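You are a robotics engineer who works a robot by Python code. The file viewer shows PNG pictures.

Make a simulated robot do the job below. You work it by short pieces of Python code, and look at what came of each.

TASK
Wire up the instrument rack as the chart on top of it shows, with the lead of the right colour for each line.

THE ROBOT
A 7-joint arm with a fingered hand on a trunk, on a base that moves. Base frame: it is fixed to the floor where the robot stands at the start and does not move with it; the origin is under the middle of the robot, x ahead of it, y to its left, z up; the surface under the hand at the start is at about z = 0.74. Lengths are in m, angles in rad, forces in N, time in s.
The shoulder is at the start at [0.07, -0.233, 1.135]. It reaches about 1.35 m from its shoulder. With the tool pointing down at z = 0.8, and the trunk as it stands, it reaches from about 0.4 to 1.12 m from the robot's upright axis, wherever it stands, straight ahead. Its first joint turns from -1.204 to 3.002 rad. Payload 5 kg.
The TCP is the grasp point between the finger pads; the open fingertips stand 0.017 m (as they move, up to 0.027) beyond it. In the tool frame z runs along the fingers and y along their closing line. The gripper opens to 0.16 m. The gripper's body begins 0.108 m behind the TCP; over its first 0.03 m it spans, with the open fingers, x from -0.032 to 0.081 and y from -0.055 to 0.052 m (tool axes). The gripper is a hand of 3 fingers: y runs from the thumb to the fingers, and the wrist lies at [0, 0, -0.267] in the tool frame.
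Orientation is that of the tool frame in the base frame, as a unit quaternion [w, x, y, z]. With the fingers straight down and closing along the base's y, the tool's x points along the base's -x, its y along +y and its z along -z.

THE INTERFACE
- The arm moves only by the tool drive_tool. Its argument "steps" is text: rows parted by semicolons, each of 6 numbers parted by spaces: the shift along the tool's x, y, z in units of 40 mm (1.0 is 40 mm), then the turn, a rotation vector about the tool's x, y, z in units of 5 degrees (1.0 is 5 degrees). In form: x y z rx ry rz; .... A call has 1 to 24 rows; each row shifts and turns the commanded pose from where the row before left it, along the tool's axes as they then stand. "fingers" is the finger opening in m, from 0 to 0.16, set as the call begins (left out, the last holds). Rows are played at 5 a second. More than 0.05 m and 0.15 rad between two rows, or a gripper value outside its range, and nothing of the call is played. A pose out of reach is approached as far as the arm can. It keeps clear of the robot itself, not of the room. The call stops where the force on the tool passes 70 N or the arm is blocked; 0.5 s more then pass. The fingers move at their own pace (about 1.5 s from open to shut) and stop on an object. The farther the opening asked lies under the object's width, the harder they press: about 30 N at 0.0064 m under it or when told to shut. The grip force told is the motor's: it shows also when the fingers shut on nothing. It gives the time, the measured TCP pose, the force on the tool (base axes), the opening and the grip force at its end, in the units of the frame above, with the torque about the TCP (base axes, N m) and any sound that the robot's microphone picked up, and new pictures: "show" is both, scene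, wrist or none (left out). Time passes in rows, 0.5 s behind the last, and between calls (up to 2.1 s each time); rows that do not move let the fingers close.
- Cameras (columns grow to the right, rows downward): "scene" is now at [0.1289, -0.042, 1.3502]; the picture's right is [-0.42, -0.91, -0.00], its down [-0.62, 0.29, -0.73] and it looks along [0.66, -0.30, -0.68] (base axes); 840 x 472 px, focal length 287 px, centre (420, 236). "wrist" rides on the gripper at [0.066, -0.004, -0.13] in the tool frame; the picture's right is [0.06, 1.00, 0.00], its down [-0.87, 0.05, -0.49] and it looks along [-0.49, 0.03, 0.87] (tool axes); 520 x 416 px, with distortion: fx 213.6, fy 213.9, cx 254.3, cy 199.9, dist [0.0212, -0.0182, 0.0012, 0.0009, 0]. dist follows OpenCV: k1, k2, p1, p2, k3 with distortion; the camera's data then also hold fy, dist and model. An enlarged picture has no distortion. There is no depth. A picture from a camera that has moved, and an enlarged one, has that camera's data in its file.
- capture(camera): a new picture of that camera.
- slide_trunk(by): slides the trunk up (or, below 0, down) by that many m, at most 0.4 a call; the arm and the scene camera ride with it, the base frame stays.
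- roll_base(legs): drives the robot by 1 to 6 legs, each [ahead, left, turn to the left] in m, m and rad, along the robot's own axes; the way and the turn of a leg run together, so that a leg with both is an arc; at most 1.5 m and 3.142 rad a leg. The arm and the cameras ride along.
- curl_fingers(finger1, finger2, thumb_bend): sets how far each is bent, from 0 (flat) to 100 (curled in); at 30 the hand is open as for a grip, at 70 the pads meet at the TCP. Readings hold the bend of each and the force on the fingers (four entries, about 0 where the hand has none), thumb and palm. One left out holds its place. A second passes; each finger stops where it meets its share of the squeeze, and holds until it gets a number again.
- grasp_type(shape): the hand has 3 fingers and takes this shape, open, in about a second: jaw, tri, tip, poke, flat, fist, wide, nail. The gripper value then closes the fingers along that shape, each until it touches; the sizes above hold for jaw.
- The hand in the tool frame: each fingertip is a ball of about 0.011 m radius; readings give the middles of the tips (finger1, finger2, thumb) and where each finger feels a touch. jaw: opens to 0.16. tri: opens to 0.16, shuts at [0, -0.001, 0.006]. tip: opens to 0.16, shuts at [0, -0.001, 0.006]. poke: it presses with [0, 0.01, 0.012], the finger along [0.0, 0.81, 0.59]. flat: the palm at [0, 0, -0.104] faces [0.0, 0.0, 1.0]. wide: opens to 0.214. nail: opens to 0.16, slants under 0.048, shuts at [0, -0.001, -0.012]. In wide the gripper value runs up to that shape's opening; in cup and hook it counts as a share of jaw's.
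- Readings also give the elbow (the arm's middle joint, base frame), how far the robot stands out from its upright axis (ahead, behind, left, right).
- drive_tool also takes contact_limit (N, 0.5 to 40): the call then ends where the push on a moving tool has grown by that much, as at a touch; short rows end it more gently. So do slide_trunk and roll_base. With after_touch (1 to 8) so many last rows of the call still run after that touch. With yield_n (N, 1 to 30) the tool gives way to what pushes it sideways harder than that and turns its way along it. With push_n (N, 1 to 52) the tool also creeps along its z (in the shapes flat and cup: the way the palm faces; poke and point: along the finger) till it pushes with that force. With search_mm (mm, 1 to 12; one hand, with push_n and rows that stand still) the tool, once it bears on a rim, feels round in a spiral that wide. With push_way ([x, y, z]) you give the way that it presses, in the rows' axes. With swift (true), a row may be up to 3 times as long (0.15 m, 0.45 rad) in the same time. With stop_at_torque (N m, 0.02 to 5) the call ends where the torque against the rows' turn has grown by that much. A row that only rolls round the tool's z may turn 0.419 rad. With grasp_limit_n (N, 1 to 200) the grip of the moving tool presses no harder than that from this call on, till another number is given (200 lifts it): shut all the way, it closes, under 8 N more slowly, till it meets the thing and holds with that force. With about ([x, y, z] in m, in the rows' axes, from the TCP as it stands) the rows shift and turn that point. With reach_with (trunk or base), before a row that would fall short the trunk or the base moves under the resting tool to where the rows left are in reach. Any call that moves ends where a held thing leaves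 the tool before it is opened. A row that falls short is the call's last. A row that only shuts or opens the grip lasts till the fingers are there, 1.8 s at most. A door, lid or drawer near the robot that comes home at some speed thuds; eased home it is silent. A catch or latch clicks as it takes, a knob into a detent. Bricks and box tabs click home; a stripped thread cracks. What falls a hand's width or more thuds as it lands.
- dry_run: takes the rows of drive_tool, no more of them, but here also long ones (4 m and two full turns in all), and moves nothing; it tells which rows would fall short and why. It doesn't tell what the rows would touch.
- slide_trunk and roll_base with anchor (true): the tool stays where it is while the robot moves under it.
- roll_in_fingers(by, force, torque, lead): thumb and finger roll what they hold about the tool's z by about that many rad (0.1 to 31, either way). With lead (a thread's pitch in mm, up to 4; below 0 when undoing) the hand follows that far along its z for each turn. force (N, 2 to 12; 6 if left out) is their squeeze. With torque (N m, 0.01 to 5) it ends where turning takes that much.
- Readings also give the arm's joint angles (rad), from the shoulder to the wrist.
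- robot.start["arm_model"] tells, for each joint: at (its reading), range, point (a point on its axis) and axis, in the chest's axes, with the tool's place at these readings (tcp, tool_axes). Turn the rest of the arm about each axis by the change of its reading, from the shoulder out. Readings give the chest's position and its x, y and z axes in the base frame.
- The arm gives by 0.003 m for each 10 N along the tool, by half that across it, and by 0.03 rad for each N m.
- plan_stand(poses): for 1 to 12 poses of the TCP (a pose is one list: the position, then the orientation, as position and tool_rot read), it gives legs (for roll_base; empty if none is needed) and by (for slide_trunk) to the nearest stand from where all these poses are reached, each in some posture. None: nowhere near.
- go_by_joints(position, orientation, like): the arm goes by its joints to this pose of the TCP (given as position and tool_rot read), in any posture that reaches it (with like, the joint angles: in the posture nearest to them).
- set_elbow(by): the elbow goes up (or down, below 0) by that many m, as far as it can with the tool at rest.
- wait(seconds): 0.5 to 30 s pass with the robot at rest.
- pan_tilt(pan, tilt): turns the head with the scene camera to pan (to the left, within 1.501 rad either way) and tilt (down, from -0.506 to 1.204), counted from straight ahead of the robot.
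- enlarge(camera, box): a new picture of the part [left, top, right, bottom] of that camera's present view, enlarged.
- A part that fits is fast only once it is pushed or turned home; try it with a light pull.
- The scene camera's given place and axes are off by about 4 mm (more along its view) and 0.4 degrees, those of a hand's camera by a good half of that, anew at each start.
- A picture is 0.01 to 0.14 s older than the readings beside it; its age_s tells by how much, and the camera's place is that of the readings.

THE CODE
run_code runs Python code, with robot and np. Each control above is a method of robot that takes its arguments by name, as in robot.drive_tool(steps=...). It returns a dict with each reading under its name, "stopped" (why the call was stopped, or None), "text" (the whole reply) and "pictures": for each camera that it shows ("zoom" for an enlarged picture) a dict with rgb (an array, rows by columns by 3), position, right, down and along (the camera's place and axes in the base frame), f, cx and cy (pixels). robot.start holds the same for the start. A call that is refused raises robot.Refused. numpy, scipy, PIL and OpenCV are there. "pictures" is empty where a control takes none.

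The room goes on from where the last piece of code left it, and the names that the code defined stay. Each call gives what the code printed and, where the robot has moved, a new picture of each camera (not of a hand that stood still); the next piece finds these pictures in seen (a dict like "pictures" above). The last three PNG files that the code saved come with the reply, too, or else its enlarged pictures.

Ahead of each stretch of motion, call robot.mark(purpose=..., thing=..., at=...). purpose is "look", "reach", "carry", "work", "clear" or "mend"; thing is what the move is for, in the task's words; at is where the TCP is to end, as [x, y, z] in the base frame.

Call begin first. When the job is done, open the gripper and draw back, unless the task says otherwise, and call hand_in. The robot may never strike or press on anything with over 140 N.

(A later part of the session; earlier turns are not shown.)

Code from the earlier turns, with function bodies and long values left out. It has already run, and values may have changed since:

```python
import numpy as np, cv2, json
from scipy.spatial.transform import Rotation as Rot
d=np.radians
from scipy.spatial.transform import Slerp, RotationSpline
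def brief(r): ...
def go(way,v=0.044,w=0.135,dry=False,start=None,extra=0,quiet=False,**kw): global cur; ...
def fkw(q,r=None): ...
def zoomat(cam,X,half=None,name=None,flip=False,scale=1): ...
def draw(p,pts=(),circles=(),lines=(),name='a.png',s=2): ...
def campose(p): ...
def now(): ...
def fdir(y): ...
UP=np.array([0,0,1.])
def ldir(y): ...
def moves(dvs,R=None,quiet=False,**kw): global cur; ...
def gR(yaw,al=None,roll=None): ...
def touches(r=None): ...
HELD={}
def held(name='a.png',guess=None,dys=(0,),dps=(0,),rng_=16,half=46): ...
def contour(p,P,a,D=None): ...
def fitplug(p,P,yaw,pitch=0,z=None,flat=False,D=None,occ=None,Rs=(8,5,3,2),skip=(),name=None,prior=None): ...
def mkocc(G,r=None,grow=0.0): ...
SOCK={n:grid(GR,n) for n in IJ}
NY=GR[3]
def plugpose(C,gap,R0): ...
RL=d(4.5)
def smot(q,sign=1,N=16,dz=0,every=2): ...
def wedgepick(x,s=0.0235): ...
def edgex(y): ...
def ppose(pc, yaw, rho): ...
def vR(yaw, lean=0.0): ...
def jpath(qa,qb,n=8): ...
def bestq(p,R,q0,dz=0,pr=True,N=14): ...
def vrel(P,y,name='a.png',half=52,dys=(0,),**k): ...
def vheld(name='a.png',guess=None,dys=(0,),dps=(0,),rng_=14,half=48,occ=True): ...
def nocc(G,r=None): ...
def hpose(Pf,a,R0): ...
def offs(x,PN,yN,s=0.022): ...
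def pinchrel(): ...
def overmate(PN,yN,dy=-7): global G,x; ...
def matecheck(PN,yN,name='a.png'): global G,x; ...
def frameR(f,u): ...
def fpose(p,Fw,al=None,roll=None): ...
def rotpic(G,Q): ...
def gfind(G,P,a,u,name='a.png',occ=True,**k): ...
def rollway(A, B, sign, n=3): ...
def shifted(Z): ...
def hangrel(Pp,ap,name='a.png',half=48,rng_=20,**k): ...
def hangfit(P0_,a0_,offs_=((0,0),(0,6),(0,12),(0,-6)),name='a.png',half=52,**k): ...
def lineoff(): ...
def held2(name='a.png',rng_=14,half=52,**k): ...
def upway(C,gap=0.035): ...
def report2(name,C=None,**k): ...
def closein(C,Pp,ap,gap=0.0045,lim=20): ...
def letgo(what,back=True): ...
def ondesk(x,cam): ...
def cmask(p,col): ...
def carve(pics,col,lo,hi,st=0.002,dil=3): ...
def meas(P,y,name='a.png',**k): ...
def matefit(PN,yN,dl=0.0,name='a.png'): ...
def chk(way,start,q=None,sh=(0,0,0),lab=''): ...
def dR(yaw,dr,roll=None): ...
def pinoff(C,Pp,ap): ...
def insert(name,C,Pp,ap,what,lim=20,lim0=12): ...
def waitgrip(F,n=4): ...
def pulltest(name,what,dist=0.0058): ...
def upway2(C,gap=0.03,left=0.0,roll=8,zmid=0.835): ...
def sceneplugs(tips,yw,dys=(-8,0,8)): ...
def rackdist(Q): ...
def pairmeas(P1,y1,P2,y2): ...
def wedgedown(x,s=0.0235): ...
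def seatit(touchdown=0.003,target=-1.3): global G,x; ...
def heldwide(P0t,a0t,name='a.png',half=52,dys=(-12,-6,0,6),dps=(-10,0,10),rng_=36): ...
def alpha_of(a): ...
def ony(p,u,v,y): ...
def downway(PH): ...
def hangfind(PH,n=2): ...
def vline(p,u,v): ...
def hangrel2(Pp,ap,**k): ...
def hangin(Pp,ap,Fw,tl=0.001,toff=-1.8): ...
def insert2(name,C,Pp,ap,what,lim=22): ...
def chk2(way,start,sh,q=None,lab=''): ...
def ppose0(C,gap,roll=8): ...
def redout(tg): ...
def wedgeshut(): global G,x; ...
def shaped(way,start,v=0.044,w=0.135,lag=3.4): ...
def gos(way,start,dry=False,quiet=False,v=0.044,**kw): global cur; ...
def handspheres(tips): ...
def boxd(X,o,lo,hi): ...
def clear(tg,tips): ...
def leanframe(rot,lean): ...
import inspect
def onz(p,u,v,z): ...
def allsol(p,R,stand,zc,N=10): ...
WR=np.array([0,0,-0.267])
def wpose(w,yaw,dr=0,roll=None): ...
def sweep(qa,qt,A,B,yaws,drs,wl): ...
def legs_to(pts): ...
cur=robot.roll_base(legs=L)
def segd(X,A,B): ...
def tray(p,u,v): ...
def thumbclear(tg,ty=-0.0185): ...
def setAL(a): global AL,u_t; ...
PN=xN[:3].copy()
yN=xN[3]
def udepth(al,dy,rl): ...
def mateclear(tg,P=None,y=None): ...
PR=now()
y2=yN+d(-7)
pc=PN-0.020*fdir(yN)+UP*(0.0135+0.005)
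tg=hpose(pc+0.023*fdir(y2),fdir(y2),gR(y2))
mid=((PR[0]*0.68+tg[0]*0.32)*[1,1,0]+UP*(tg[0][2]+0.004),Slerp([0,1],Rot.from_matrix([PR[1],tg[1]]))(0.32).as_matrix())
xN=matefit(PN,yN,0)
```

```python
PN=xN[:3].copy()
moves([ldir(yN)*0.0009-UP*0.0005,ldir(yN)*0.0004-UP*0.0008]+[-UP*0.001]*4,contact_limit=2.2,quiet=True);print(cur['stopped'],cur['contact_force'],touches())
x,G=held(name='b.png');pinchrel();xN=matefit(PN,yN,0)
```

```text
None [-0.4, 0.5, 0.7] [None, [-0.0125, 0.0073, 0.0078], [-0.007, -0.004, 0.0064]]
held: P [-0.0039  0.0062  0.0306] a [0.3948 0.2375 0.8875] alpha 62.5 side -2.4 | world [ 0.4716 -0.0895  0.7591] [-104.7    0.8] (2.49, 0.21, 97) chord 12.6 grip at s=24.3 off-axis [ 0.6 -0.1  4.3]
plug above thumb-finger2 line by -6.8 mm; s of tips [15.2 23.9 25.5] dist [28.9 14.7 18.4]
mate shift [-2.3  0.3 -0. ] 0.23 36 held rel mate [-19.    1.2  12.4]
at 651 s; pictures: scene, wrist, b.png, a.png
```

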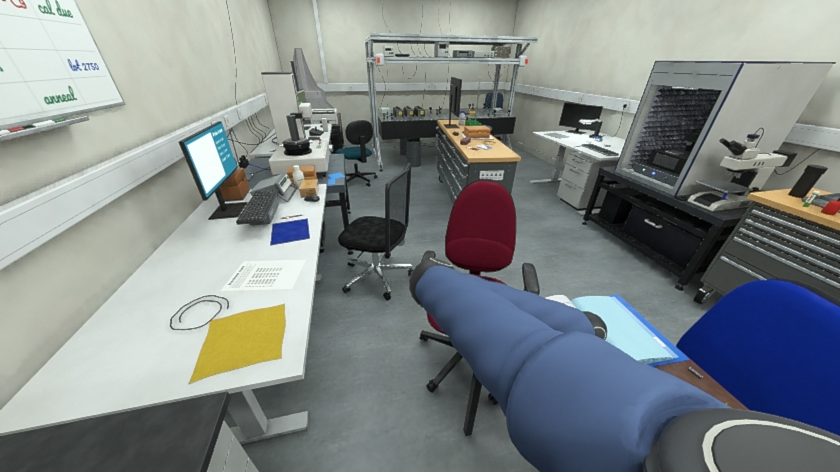

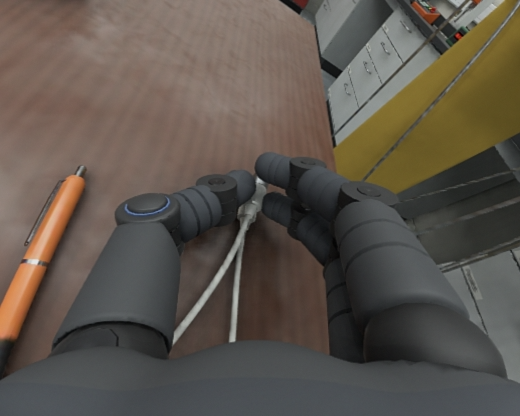

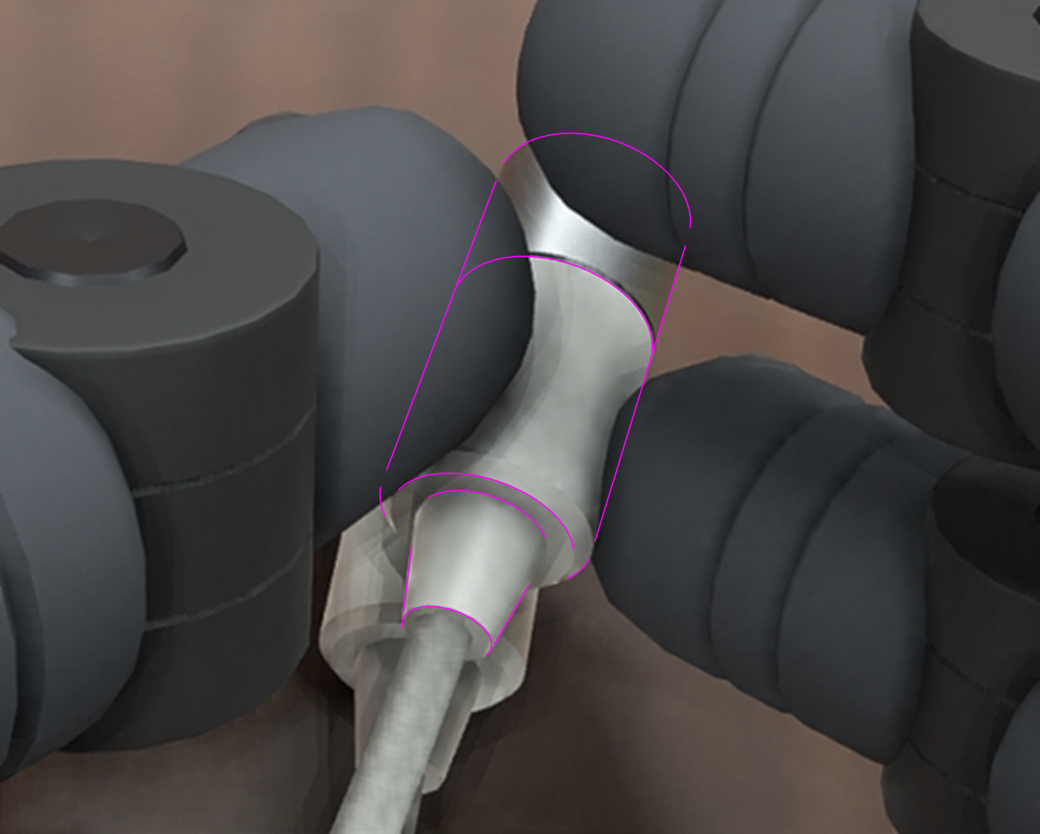

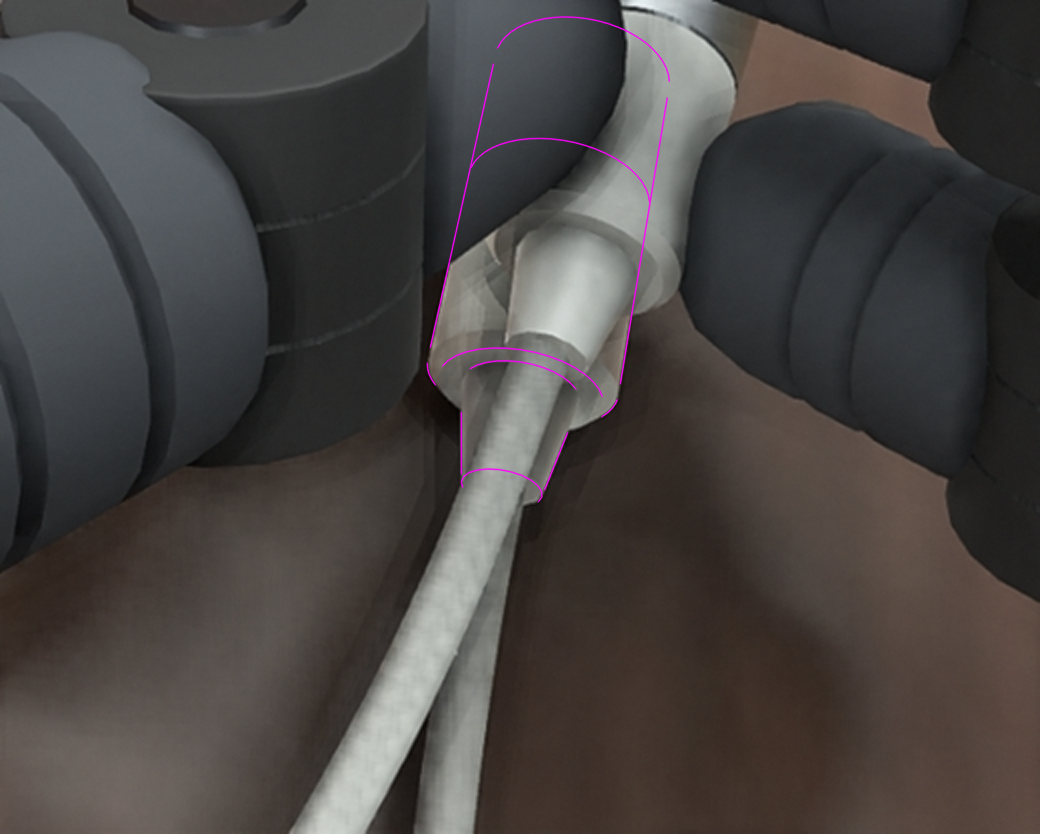

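```python
src=inspect.getsource(matefit).replace('def matefit(PN,yN,dl=0.0,name=\'a.png\')','def matefit2(PN,yN,dl=0.0,name=None)').replace("    draw(G2","    if name:draw(G2")
exec(src)
for dz in (0,-0.001,-0.002,-0.003):
    matefit2(xN[:3]+UP*dz-dz*fdir(yN)*0.9+dz*ldir(yN)*0.25,yN,0)
```

```text
mate shift [-0.  0. -0.] 0.22 37 held rel mate [-19.    1.2  12.4]
mate shift [-0.4 -0.1 -0. ] 0.04 37 held rel mate [-19.5   1.5  13.4]
mate shift [-0.7 -0.2  0. ] 0.03 37 held rel mate [-20.1   1.9  14.4]
mate shift [-1.  -0.3  0. ] 0.19 37 held rel mate [-20.7   2.2  15.4]
at 651 s; pictures: 3058_zoom.png, 3060_zoom.png, 3062_zoom.png
```

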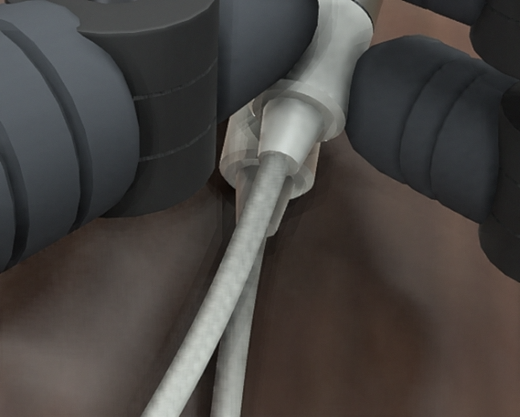

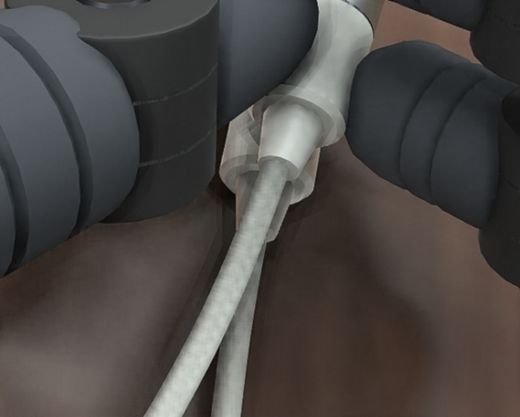

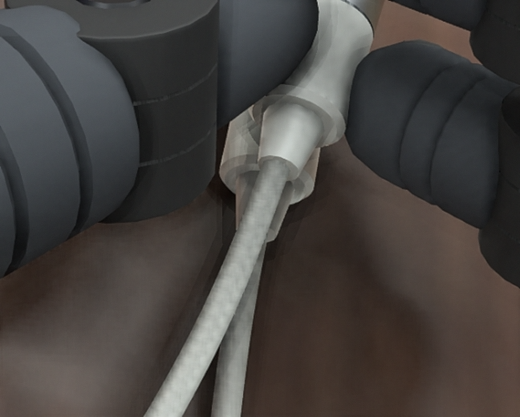

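```python
def matebest(P0_,name='a.png'):
    G2=zoomat('wrist',P0_-0.035*fdir(yN),half=50);o0=mkocc(G2);P0,R0=campose(G2)
    Ph=P0+R0@HELD['P'];ah=R0@HELD['a'];o=G2['position']
    def occ(c,pts):
        m=o0(c,pts);dd=c-o;dd/=np.linalg.norm(dd,axis=1)[:,None]
        for s_,rad in [(s_,0.0078) for s_ in np.arange(0.003,0.029,0.003)]+[(0.031,0.006),(0.034,0.0048),(0.037,0.004)]+[(s_,0.003) for s_ in np.arange(0.039,0.07,0.002)]:
            w=Ph-ah*s_-o;m|=(w@w-(dd@w)**2<rad**2)
        return m
    c=[]
    for dz in np.arange(-0.003,0.0031,0.00075):
        for df in (-0.0015,0,0.0015):
            v=P0_-0.035*fdir(yN)-o;Pz=P0_+v*dz/v[2]+fdir(yN)*df
            xx,m,kk,_=fitplug(G2,Pz,yN,0,z=Pz[2],flat=True,occ=occ,Rs=(8,5,3,2),prior=lambda y:[(y[3]-yN)/0.01]);c.append((kk-25*m,xx,m,kk))
    c.sort(key=lambda t:-t[0])
    for _,xx,m,kk in c[:3]:print(m,kk,'held rel mate',offs(x,xx[:3],xx[3],0.023))
    xx=c[0][1];draw(G2,lines=[cc for n,cc in contour(G2,xx[:3],fdir(xx[3]))],name=name);return xx
moves([-ldir(yN)*0.0009+UP*0.0002,-ldir(yN)*0.0005]+[-UP*0.0008]*3,contact_limit=2.2,quiet=True);print(cur['stopped'],cur['contact_force'],touches())
x,G=held(name='b.png');pinchrel();xN=matebest(PN)
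```

```text
stopped in row 5: the force on the tool changed by as much as was asked; the commanded pose now lies on the row's line, as far along as the tool got [0.8, 0.0, 1.6] [None, [-0.013, 0.0082, 0.0075], [-0.0064, -0.0036, 0.0066]]
held: P [-0.0039  0.0064  0.0305] a [0.3833 0.2187 0.8973] alpha 63.8 side -1.8 | world [ 0.4694 -0.0914  0.7602] [-104.2   -0.4] (2.48, 0.2, 97) chord 13.6 grip at s=24.2 off-axis [ 0.4 -0.1  4. ]
plug above thumb-finger2 line by -6.6 mm; s of tips [15.6 23.5 25.4] dist [28.6 15.2 18.5]
0.23 39 held rel mate [-19.   -0.4  14. ]
0.24 39 held rel mate [-19.   -0.4  14. ]
0.22 38 held rel mate [-19.4  -0.1  14.7]
at 653 s; pictures: scene, wrist, b.png, a.png
```

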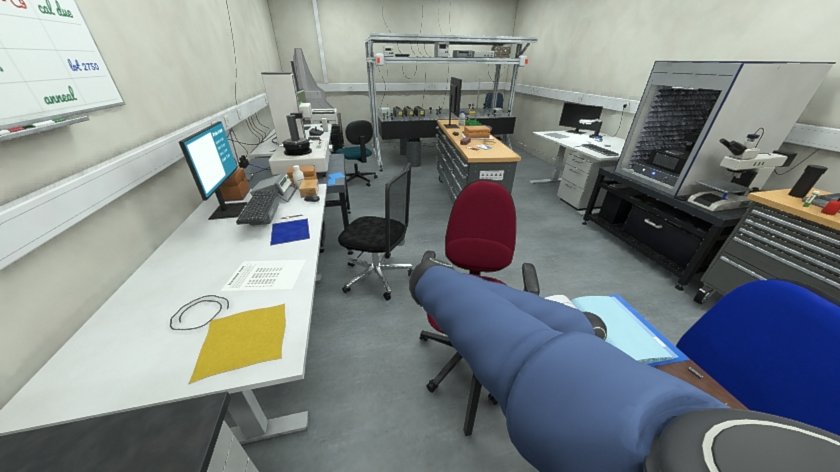

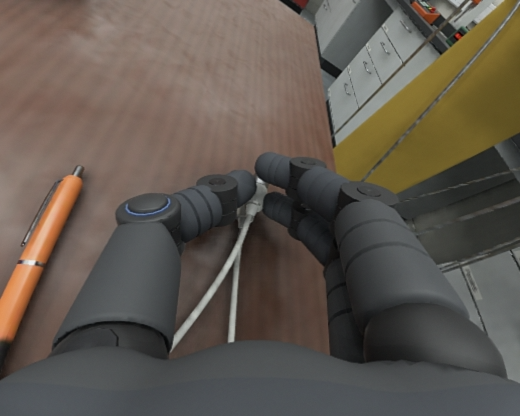

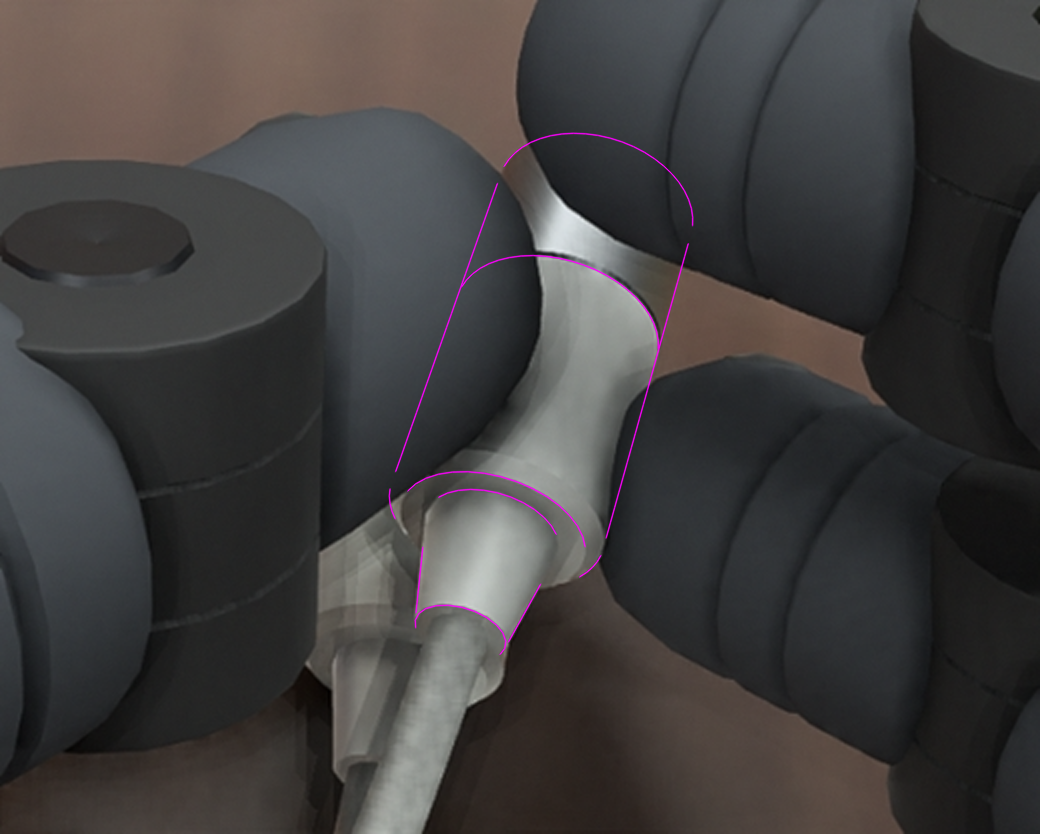

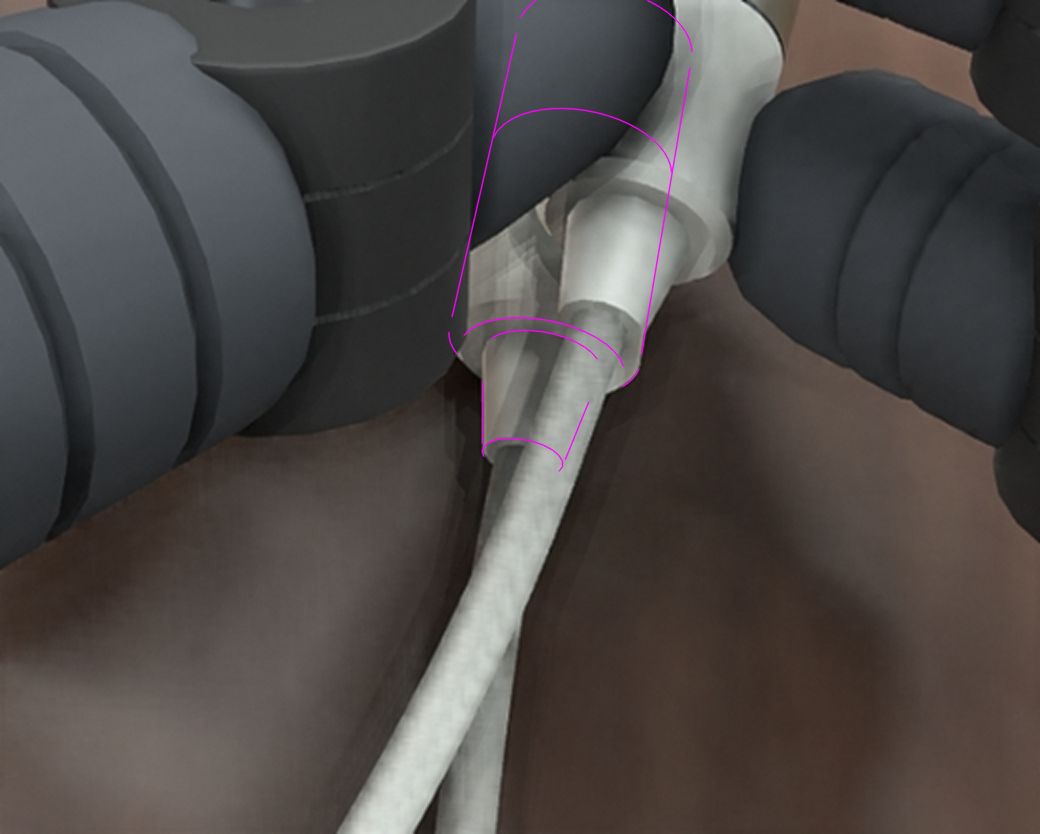

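```python
seatit(touchdown=0,target=-1.3);brief(cur)
```

```text
held: P [-0.0039  0.0063  0.0304] a [0.3828 0.2187 0.8976] alpha 63.8 side -1.8 | world [ 0.4695 -0.0913  0.7603] [-104.2   -0.4] (2.46, 0.2, 100) chord 13.6 grip at s=24.1 off-axis [ 0.4 -0.1  4. ]
plug above thumb-finger2 line by -6.5 mm; s of tips [15.6 23.4 25.3] dist [28.5 15.2 18.4]
[None, [-0.01, 0.0067, 0.0072], [-0.0054, -0.0074, 0.005]]
held: P [0.0017 0.0068 0.0278] a [0.4137 0.241  0.8779] alpha 61.4 side -2.0 | world [ 0.4732 -0.0915  0.7608] [-104.5    2. ] (3.35, 0.06, 127) chord 15.0 grip at s=24.6 off-axis [ 1.5 -0.4  0.2]
plug above thumb-finger2 line by -0.3 mm; s of tips [12.6 23.5 25.9] dist [24.1 15.4 19. ]
t 654.4 stop None p [ 0.4844 -0.0674  0.7686] F [-0.2, -0.7, 0.2] T [0.03, 0.0, 0.0] w 0.0071 ff 0.0
  q [1.197, 0.065, 2.075, 1.887, 1.227, 0.602, 1.105] tips [[0.015, 0.014, 0.0051], [-0.0151, 0.0149, 0.0067], [0.0001, -0.0161, 0.0053]] bend [69.0, 68.0, 68.0] fforce [0.0, 0.6, 0.0, 0.1, 0.7, 0.0]
   ['touch: [-, [-0.01, 0.0067, 0.0072], [-0.0054, -0.0074, 0.005]]', "joints allow a turn about the tool's z of: [2.094, -4.014]"]
at 654 s; pictures: scene, wrist, a.png
```

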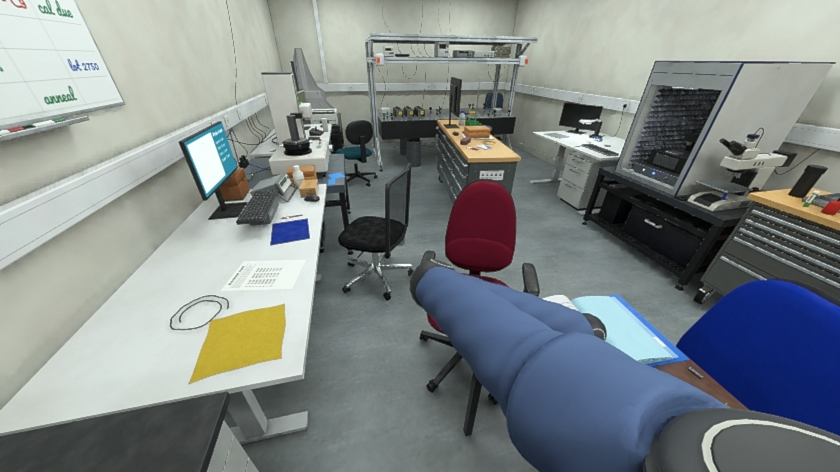

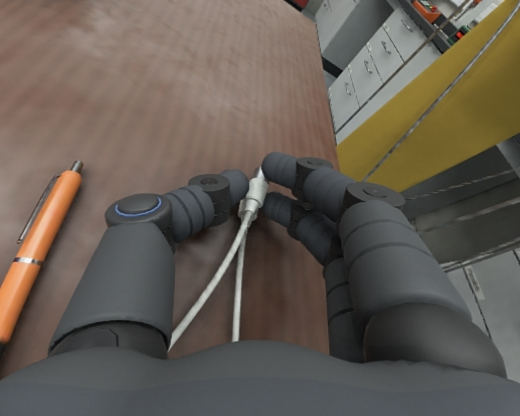

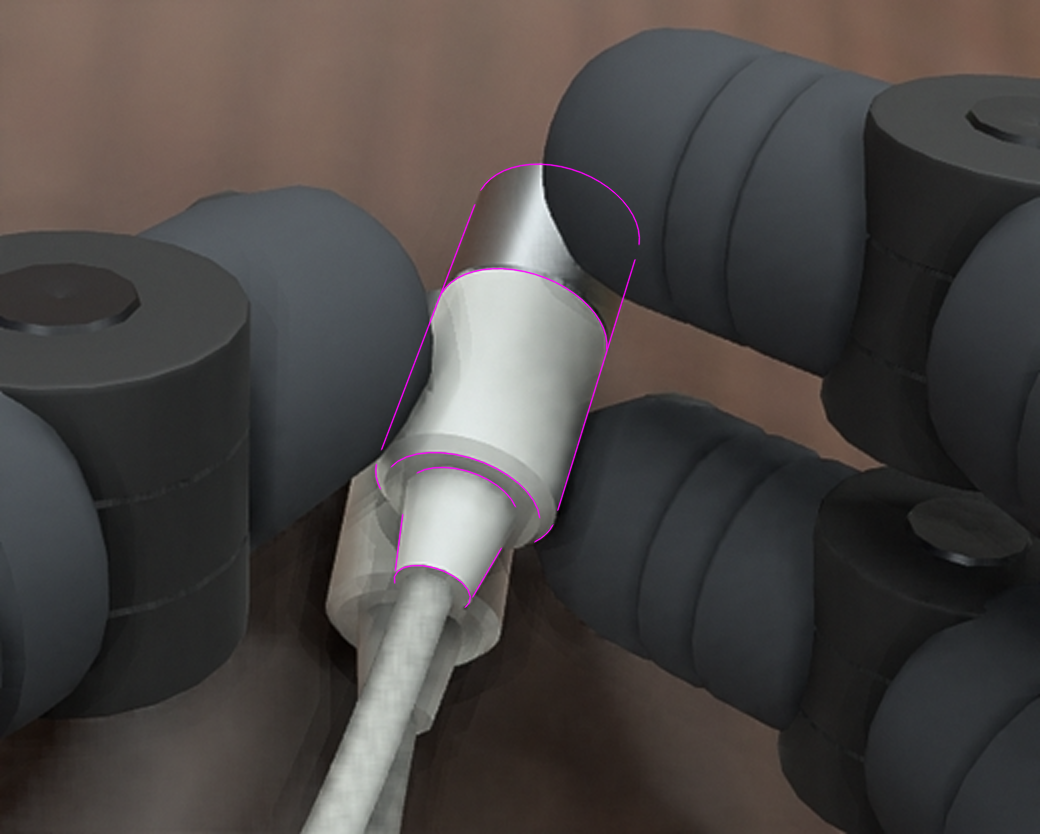

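```python
moves([0*UP]*2,fingers=0,grasp_limit_n=6,quiet=True);print(cur['finger_force'],touches())
x,G=held(name=None);pinchrel()
if -3<lineoff()<1.2:
    robot.mark(purpose='carry',thing='white lead to LOCK-IN Y OUT',at=list(np.array(cur['position'])+UP*0.48))
    moves([UP*0.002,UP*0.006,UP*0.012],fingers=0,grasp_limit_n=16);held2()
```

```text
5.5 [None, [-0.0113, 0.0081, 0.0053], [-0.0055, -0.0044, 0.0047]]
held: P [0.0019 0.0078 0.0273] a [0.4295 0.2238 0.8749] alpha 61.1 side -0.6 | world [ 0.4724 -0.0912  0.7614] [-103.3    2.4] (2.67, 0.19, 84) chord 13.8 grip at s=25.3 off-axis [ 0.5 -0.1  0.4]
plug above thumb-finger2 line by -0.4 mm; s of tips [13.7 23.7 25. ] dist [21.7 14.2 17.8]
t 656.5 stop None p [ 0.4842 -0.0671  0.789 ] F [-0.8, 0.9, -0.5] T [0.0, -0.01, 0.02] w 0.0023 ff 15.9
  q [1.213, 0.056, 2.047, 1.922, 1.23, 0.611, 1.073] tips [[0.0151, 0.0009, 0.0026], [-0.0151, 0.0149, 0.0067], [0.0001, -0.0119, 0.0039]] bend [74.0, 68.0, 69.0] fforce [0.0, 10.4, 0.0, 0.0, 11.9, 0.0]
   ['touch: [-, [-0.0108, 0.009, 0.0061], [-0.0036, -0.0036, 0.0054]]', "joints allow a turn about the tool's z of: [2.094, -4.014]"]
held P [ 2.6  8.1 26.6] alpha 60.7 side 1.5 (1.86, 0.17, 63) chord 14.5, its middle over the axis 0.5
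plug above thumb-finger2 line by 0.1 mm; s of tips [16.6 24.  24.7] dist [22.6 13.4 17.6]
at 657 s; pictures: scene, wrist, a.png
```

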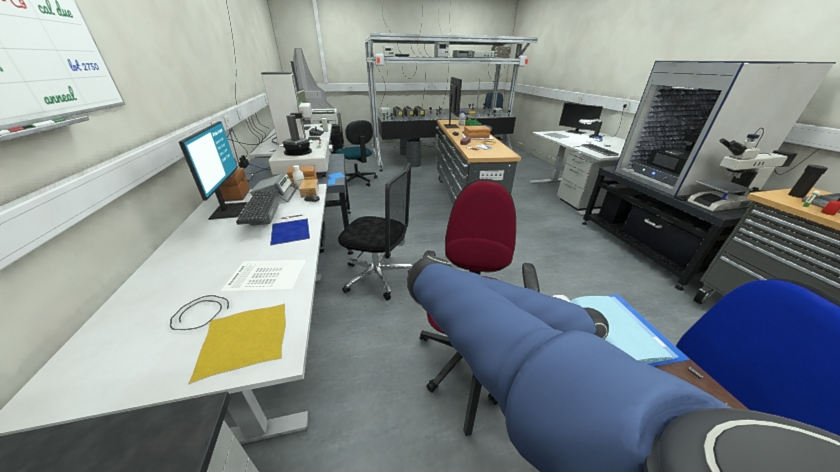

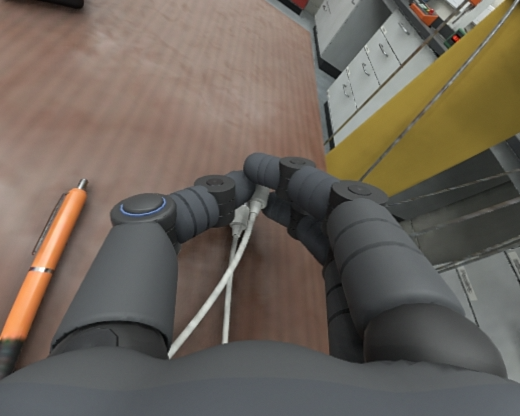

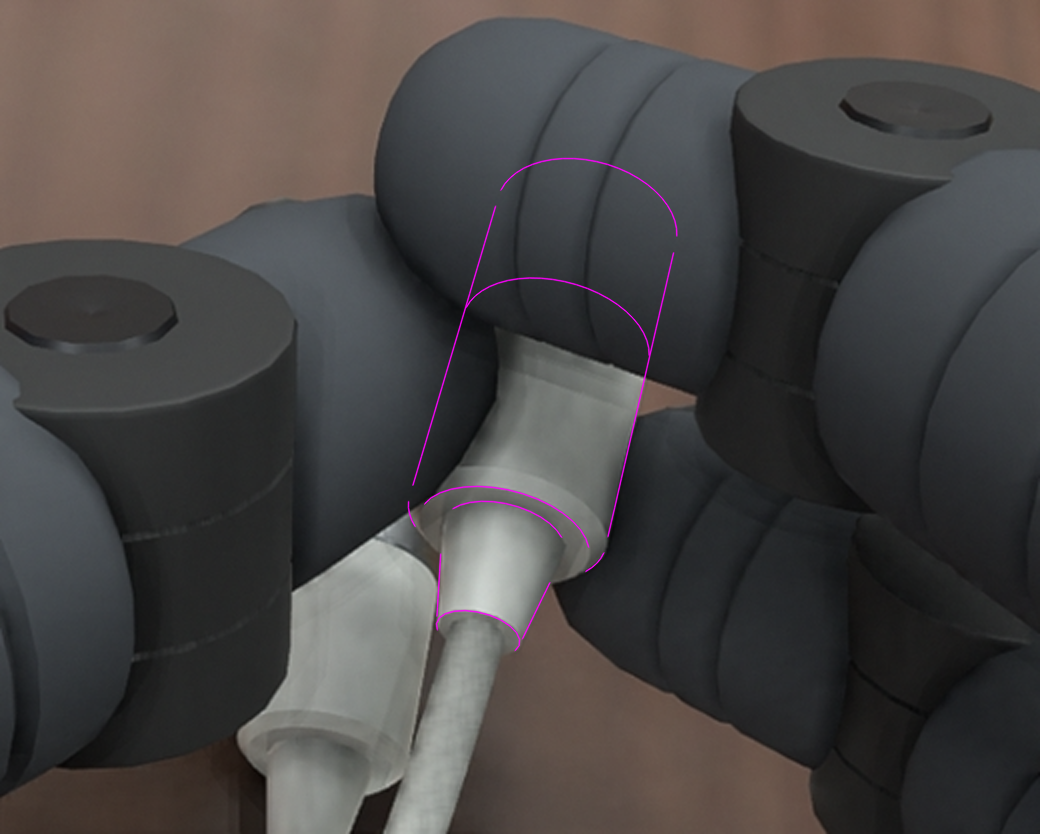

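```python
PR=now()
up=[(np.array([0.487,-0.052,1.0]),dR(-100,-12)),(np.array([0.49,-0.045,1.245]),dR(-97,-24))]
Q=chk2(up,PR,(0,0,0));go(up,start=PR,dry=True)
js=fkw(Q[-1])[2];print(js.round(2),np.linalg.norm(js[5]-js[1]))
b=np.array(cur['robot x, y, heading'])
lo=np.array([0.965,-0.51,0.73]);hi=np.array([1.37,-0.2,1.26])
for mid_ in (-0.85,-0.95,-1.05):
    A_,B_=np.array([-0.04,mid_]),np.array([0.70,-1.30]);m=9
    for t in np.linspace(0,1,30):
        sh=np.r_[A_+(B_-A_)*t-b[:2],0]
        for s_ in np.linspace(0,1,10):
            X=js[3]+(js[5]-js[3])*s_+sh;m=min(m,np.linalg.norm(X-np.clip(X,lo,hi)))
    print(mid_,round(m,3))
print(SOCK['YOUT'],SOCK['CH2'],SOCK['BIAS'])
```

```text
short 0.000 elbow r 0.63 margins [1.66 0.31 0.54 0.3  0.2  0.74 1.94] end [ 1.19 -0.09  1.27  2.21  1.1   1.27  0.22]
12 rows: every row is in reach
fingertips at the last pose, as now bent (base frame): [[0.494, -0.051, 1.26], [0.468, -0.05, 1.239], [0.499, -0.051, 1.241]]
[[ 0.09 -0.2   1.34]
 [ 0.18 -0.19  1.34]
 [ 0.14 -0.03  1.28]
 [ 0.08  0.33  1.14]
 [ 0.46  0.25  1.31]
 [ 0.52  0.22  1.26]
 [ 0.52  0.16  1.25]] 0.540654218300785
-0.85 0.076
-0.95 0.116
-1.05 0.16
[ 1.3003 -0.4898  0.7709] [ 1.3003 -0.4898  0.9508] [ 1.0308 -0.4719  0.9508]
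at 657 s; pictures: scene, wrist
```

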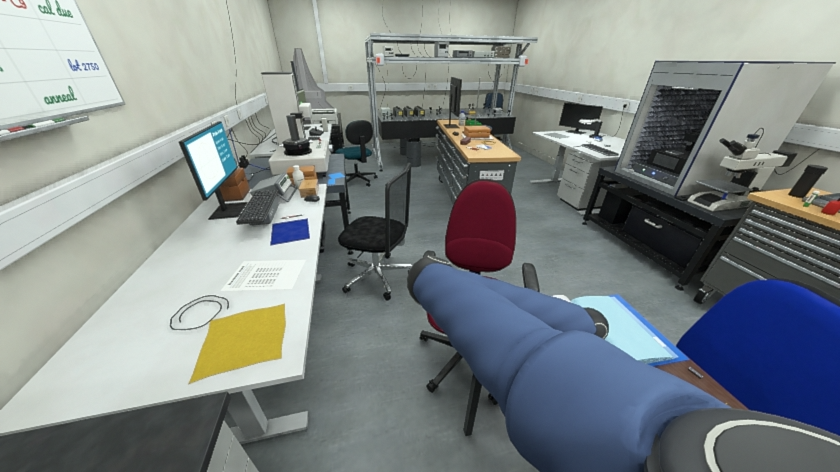

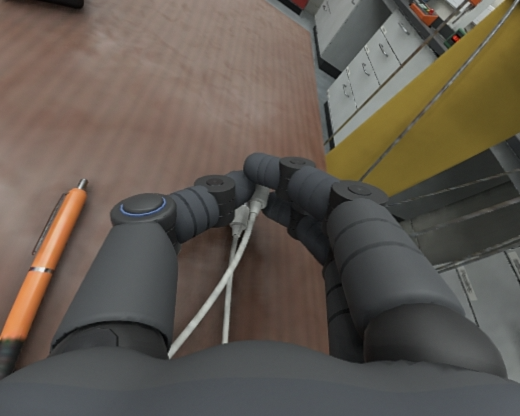

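```python
go(up,start=PR,v=0.036,extra=1);held2()
print(cur['elbow'])
```

```text
t 660.8 stop None p [ 0.4869 -0.0463  1.2453] F [-0.3, 0.1, -1.0] T [0.0, -0.04, -0.02] w 0.0011 ff 16.1
  q [1.236, -0.113, 1.295, 2.239, 1.014, 1.279, 0.178] tips [[0.0151, 0.0009, 0.0026], [-0.0158, 0.0143, 0.0077], [0.0001, -0.0119, 0.0039]] bend [74.0, 68.0, 69.0] fforce [0.0, 11.5, 0.0, 0.0, 12.6, 0.0]
   ['touch: [-, [-0.0112, 0.0081, 0.006], [-0.0033, -0.0059, 0.0051]]', "joints allow a turn about the tool's z of: [2.967, -3.142]"]
  err [-0.0031 -0.0013  0.0003] [ 0.11 -0.07 -0.31]
held P [ 2.4  8.1 27.9] alpha 58.5 side 0.8 (1.83, 0.18, 55) chord 16.1, its middle over the axis 1.5
plug above thumb-finger2 line by -0.9 mm; s of tips [17.1 24.5 26. ] dist [23.7 13.4 17.5]
[0.0621, 0.3332, 1.1624]
at 661 s; pictures: scene, wrist, a.png
```

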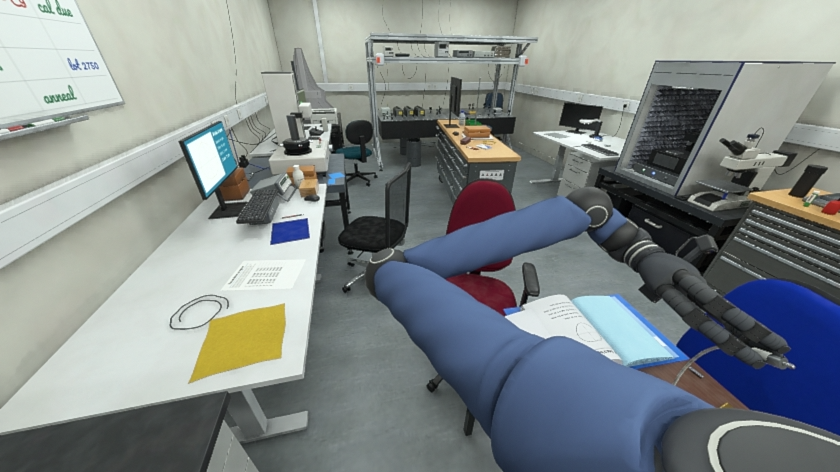

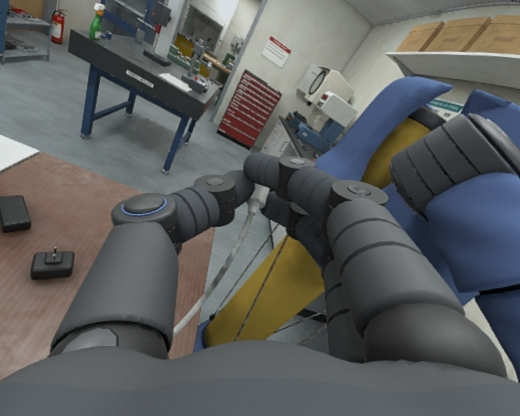

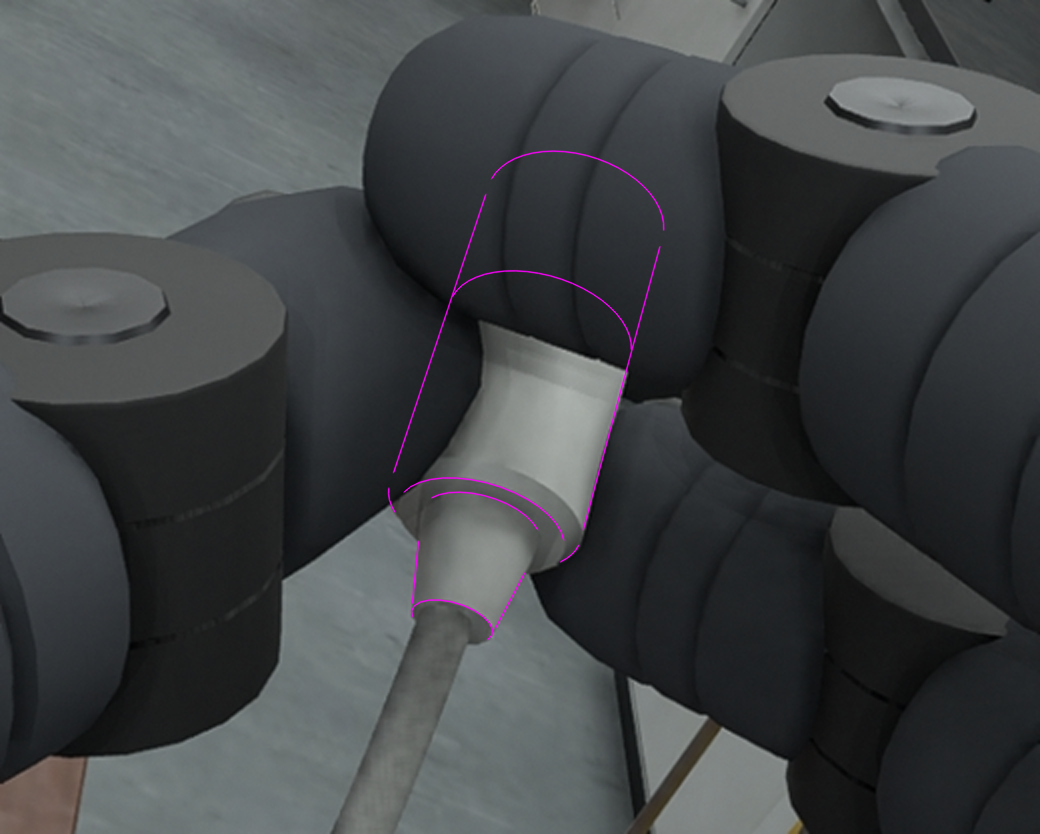

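```python
L=legs_to([(-0.04,-1.0),(0.70,-1.30)]);print(L)
robot.mark(purpose='carry',thing='white lead to LOCK-IN Y OUT',at=[1.23,-1.05,1.245])
moves([0*UP],fingers=0,grasp_limit_n=21,quiet=True);print(cur['finger_force'],touches())
if cur['finger_force']>12 and touches()[1] and touches()[2]:
    cur=robot.roll_base(legs=L);brief(cur);print(cur['robot x, y, heading'],cur['elbow'],cur['chest position'])
held2()
```

```text
[[-0.693, 0.109, 0.0], [-0.416, -0.682, 0.0]]
20.6 [None, [-0.0104, 0.0074, 0.0062], [-0.0033, -0.005, 0.0046]]
t 669.9 stop None p [ 1.217  -1.0275  1.2462] F [0.5, -0.7, 0.0] T [0.01, 0.0, 0.02] w 0.0007 ff 20.6
  q [1.236, -0.117, 1.295, 2.239, 1.014, 1.281, 0.18] tips [[0.0159, 0.0004, 0.003], [-0.0149, 0.0137, 0.0061], [0.0001, -0.0119, 0.0039]] bend [74.0, 68.0, 69.0] fforce [0.0, 15.0, 0.0, 0.0, 17.7, 0.0]
   ['touch: [-, [-0.0112, 0.0071, 0.0056], [-0.0032, -0.0052, 0.0049]]']
[0.6958, -1.2853, 1.757] [0.7845, -0.6551, 1.1645] [0.6993, -1.2831, 1.3376]
held P [ 2.   8.5 27.3] alpha 59.2 side -1.2 (1.97, 0.11, 54) chord 14.7, its middle over the axis 1.1
plug above thumb-finger2 line by -1.1 mm; s of tips [16.7 24.5 26. ] dist [23.9 12.7 17.1]
at 670 s; pictures: scene, wrist, a.png
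```

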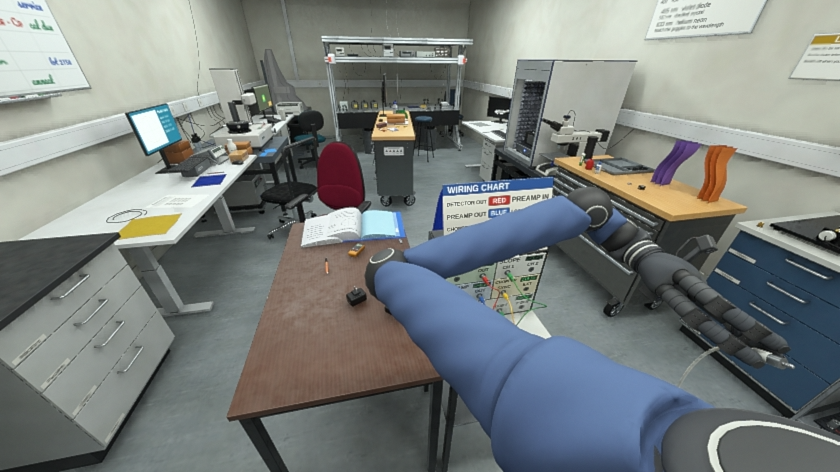

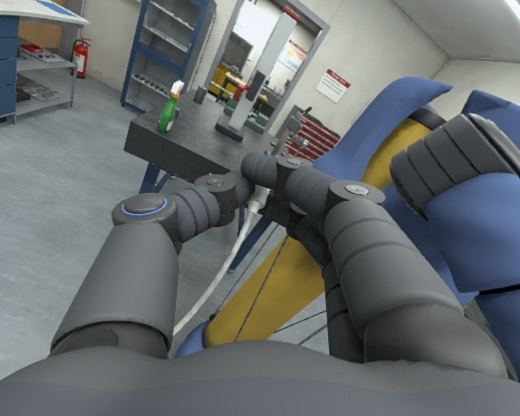

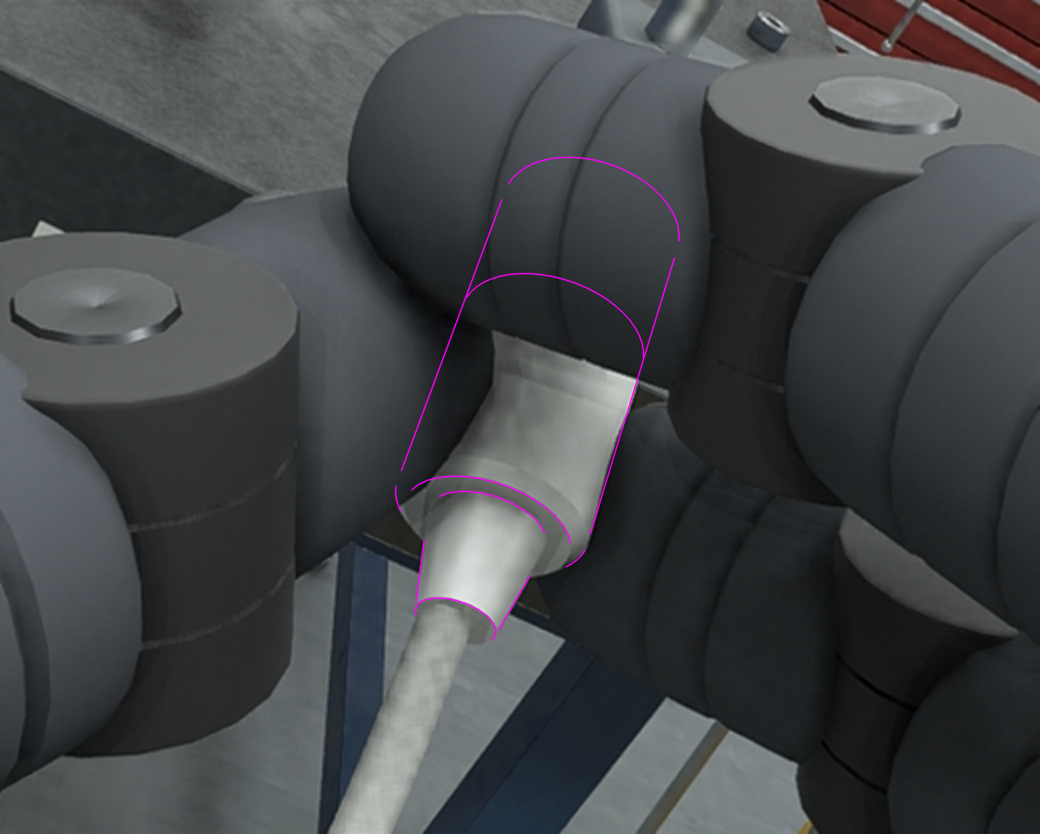

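```python
setAL(60)
Zs=zoomat('scene',[1.24,-0.55,0.85],half=50,name='b.png',scale=2);ZG1=Zs
PR=now();tgY=plugpose(SOCK['YOUT'],0.03,gR(NY,roll=RL+d(8)));print(tgY[0],tgY[0]+tgY[1]@WR,PR[0]+PR[1]@WR)
stop_=(np.array([1.288,-0.725,0.86]),dR(np.degrees(NY),-8,roll=RL+d(8)))
way=[wpose(w,yw,dr) for w,yw,dr in [((1.26,-0.79,1.21),-58,-30),((1.27,-0.84,1.15),-18,-32),((1.27,-0.89,1.08),22,-28),((1.275,-0.94,1.01),58,-18)]]+[stop_]
Q=chk2(way+[tgY],PR,(0,0,0));print(rackdist(Q))
for q in Q[::3]:
    p,R,js=fkw(q);print(q.round(2),p.round(2),js[3].round(2),round(np.linalg.norm(js[5]-js[1]),2))
go(way+[tgY],start=PR,dry=True)
```

```text
[ 1.2918 -0.5458  0.7808] [ 1.3004 -0.7763  0.9153] [ 1.2473 -0.7638  1.2571]
 short 0.000 elbow r 0.23 margins [0.86 0.24 1.25 0.22 0.29 0.8  1.12] end [-0.06  0.19  0.98  1.82 -1.07 -0.62  1.75]
(np.float64(0.225), np.float64(1.059))
[ 1.2  -0.11  1.29  2.22  0.99  1.21  0.14] [ 1.24 -1.03  1.24] [ 0.79 -0.66  1.14] 0.54
[ 1.03 -0.1   1.25  2.21  0.86  0.8  -0.03] [ 1.36 -1.02  1.22] [ 0.8  -0.7   1.06] 0.55
[ 0.9  -0.1   1.27  2.25  0.74  0.36 -0.05] [ 1.45 -1.    1.2 ] [ 0.81 -0.74  1.  ] 0.53
[ 0.77 -0.1   1.31  2.25  0.6  -0.05  0.04] [ 1.52 -0.94  1.17] [ 0.82 -0.79  0.94] 0.53
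[ 0.61 -0.15  1.31  2.29  0.43 -0.41  0.23] [ 1.52 -0.86  1.12] [ 0.8  -0.86  0.88] 0.51
[ 0.36 -0.14  1.32  2.27  0.07 -0.68  0.69] [ 1.52 -0.79  1.07] [ 0.83 -0.98  0.81] 0.53
[ 0.08 -0.1   1.31  2.24 -0.45 -0.74  1.25] [ 1.46 -0.73  0.99] [ 0.88 -1.13  0.78] 0.54
[-0.16 -0.04  1.28  2.22 -0.91 -0.57  1.7 ] [ 1.37 -0.72  0.92] [ 0.94 -1.25  0.78] 0.54
[-0.29  0.06  1.22  2.12 -1.18 -0.35  1.88] [ 1.29 -0.72  0.85] [ 1.01 -1.31  0.8 ] 0.58
[-0.15  0.15  1.05  1.93 -1.12 -0.55  1.79] [ 1.29 -0.61  0.8 ] [ 1.04 -1.22  0.79] 0.66
30 rows: every row is in reach
fingertips at the last pose, as now bent (base frame): [[1.286, -0.536, 0.793], [1.309, -0.545, 0.77], [1.281, -0.544, 0.777]]
at 673 s; pictures: scene, wrist, b.png
```

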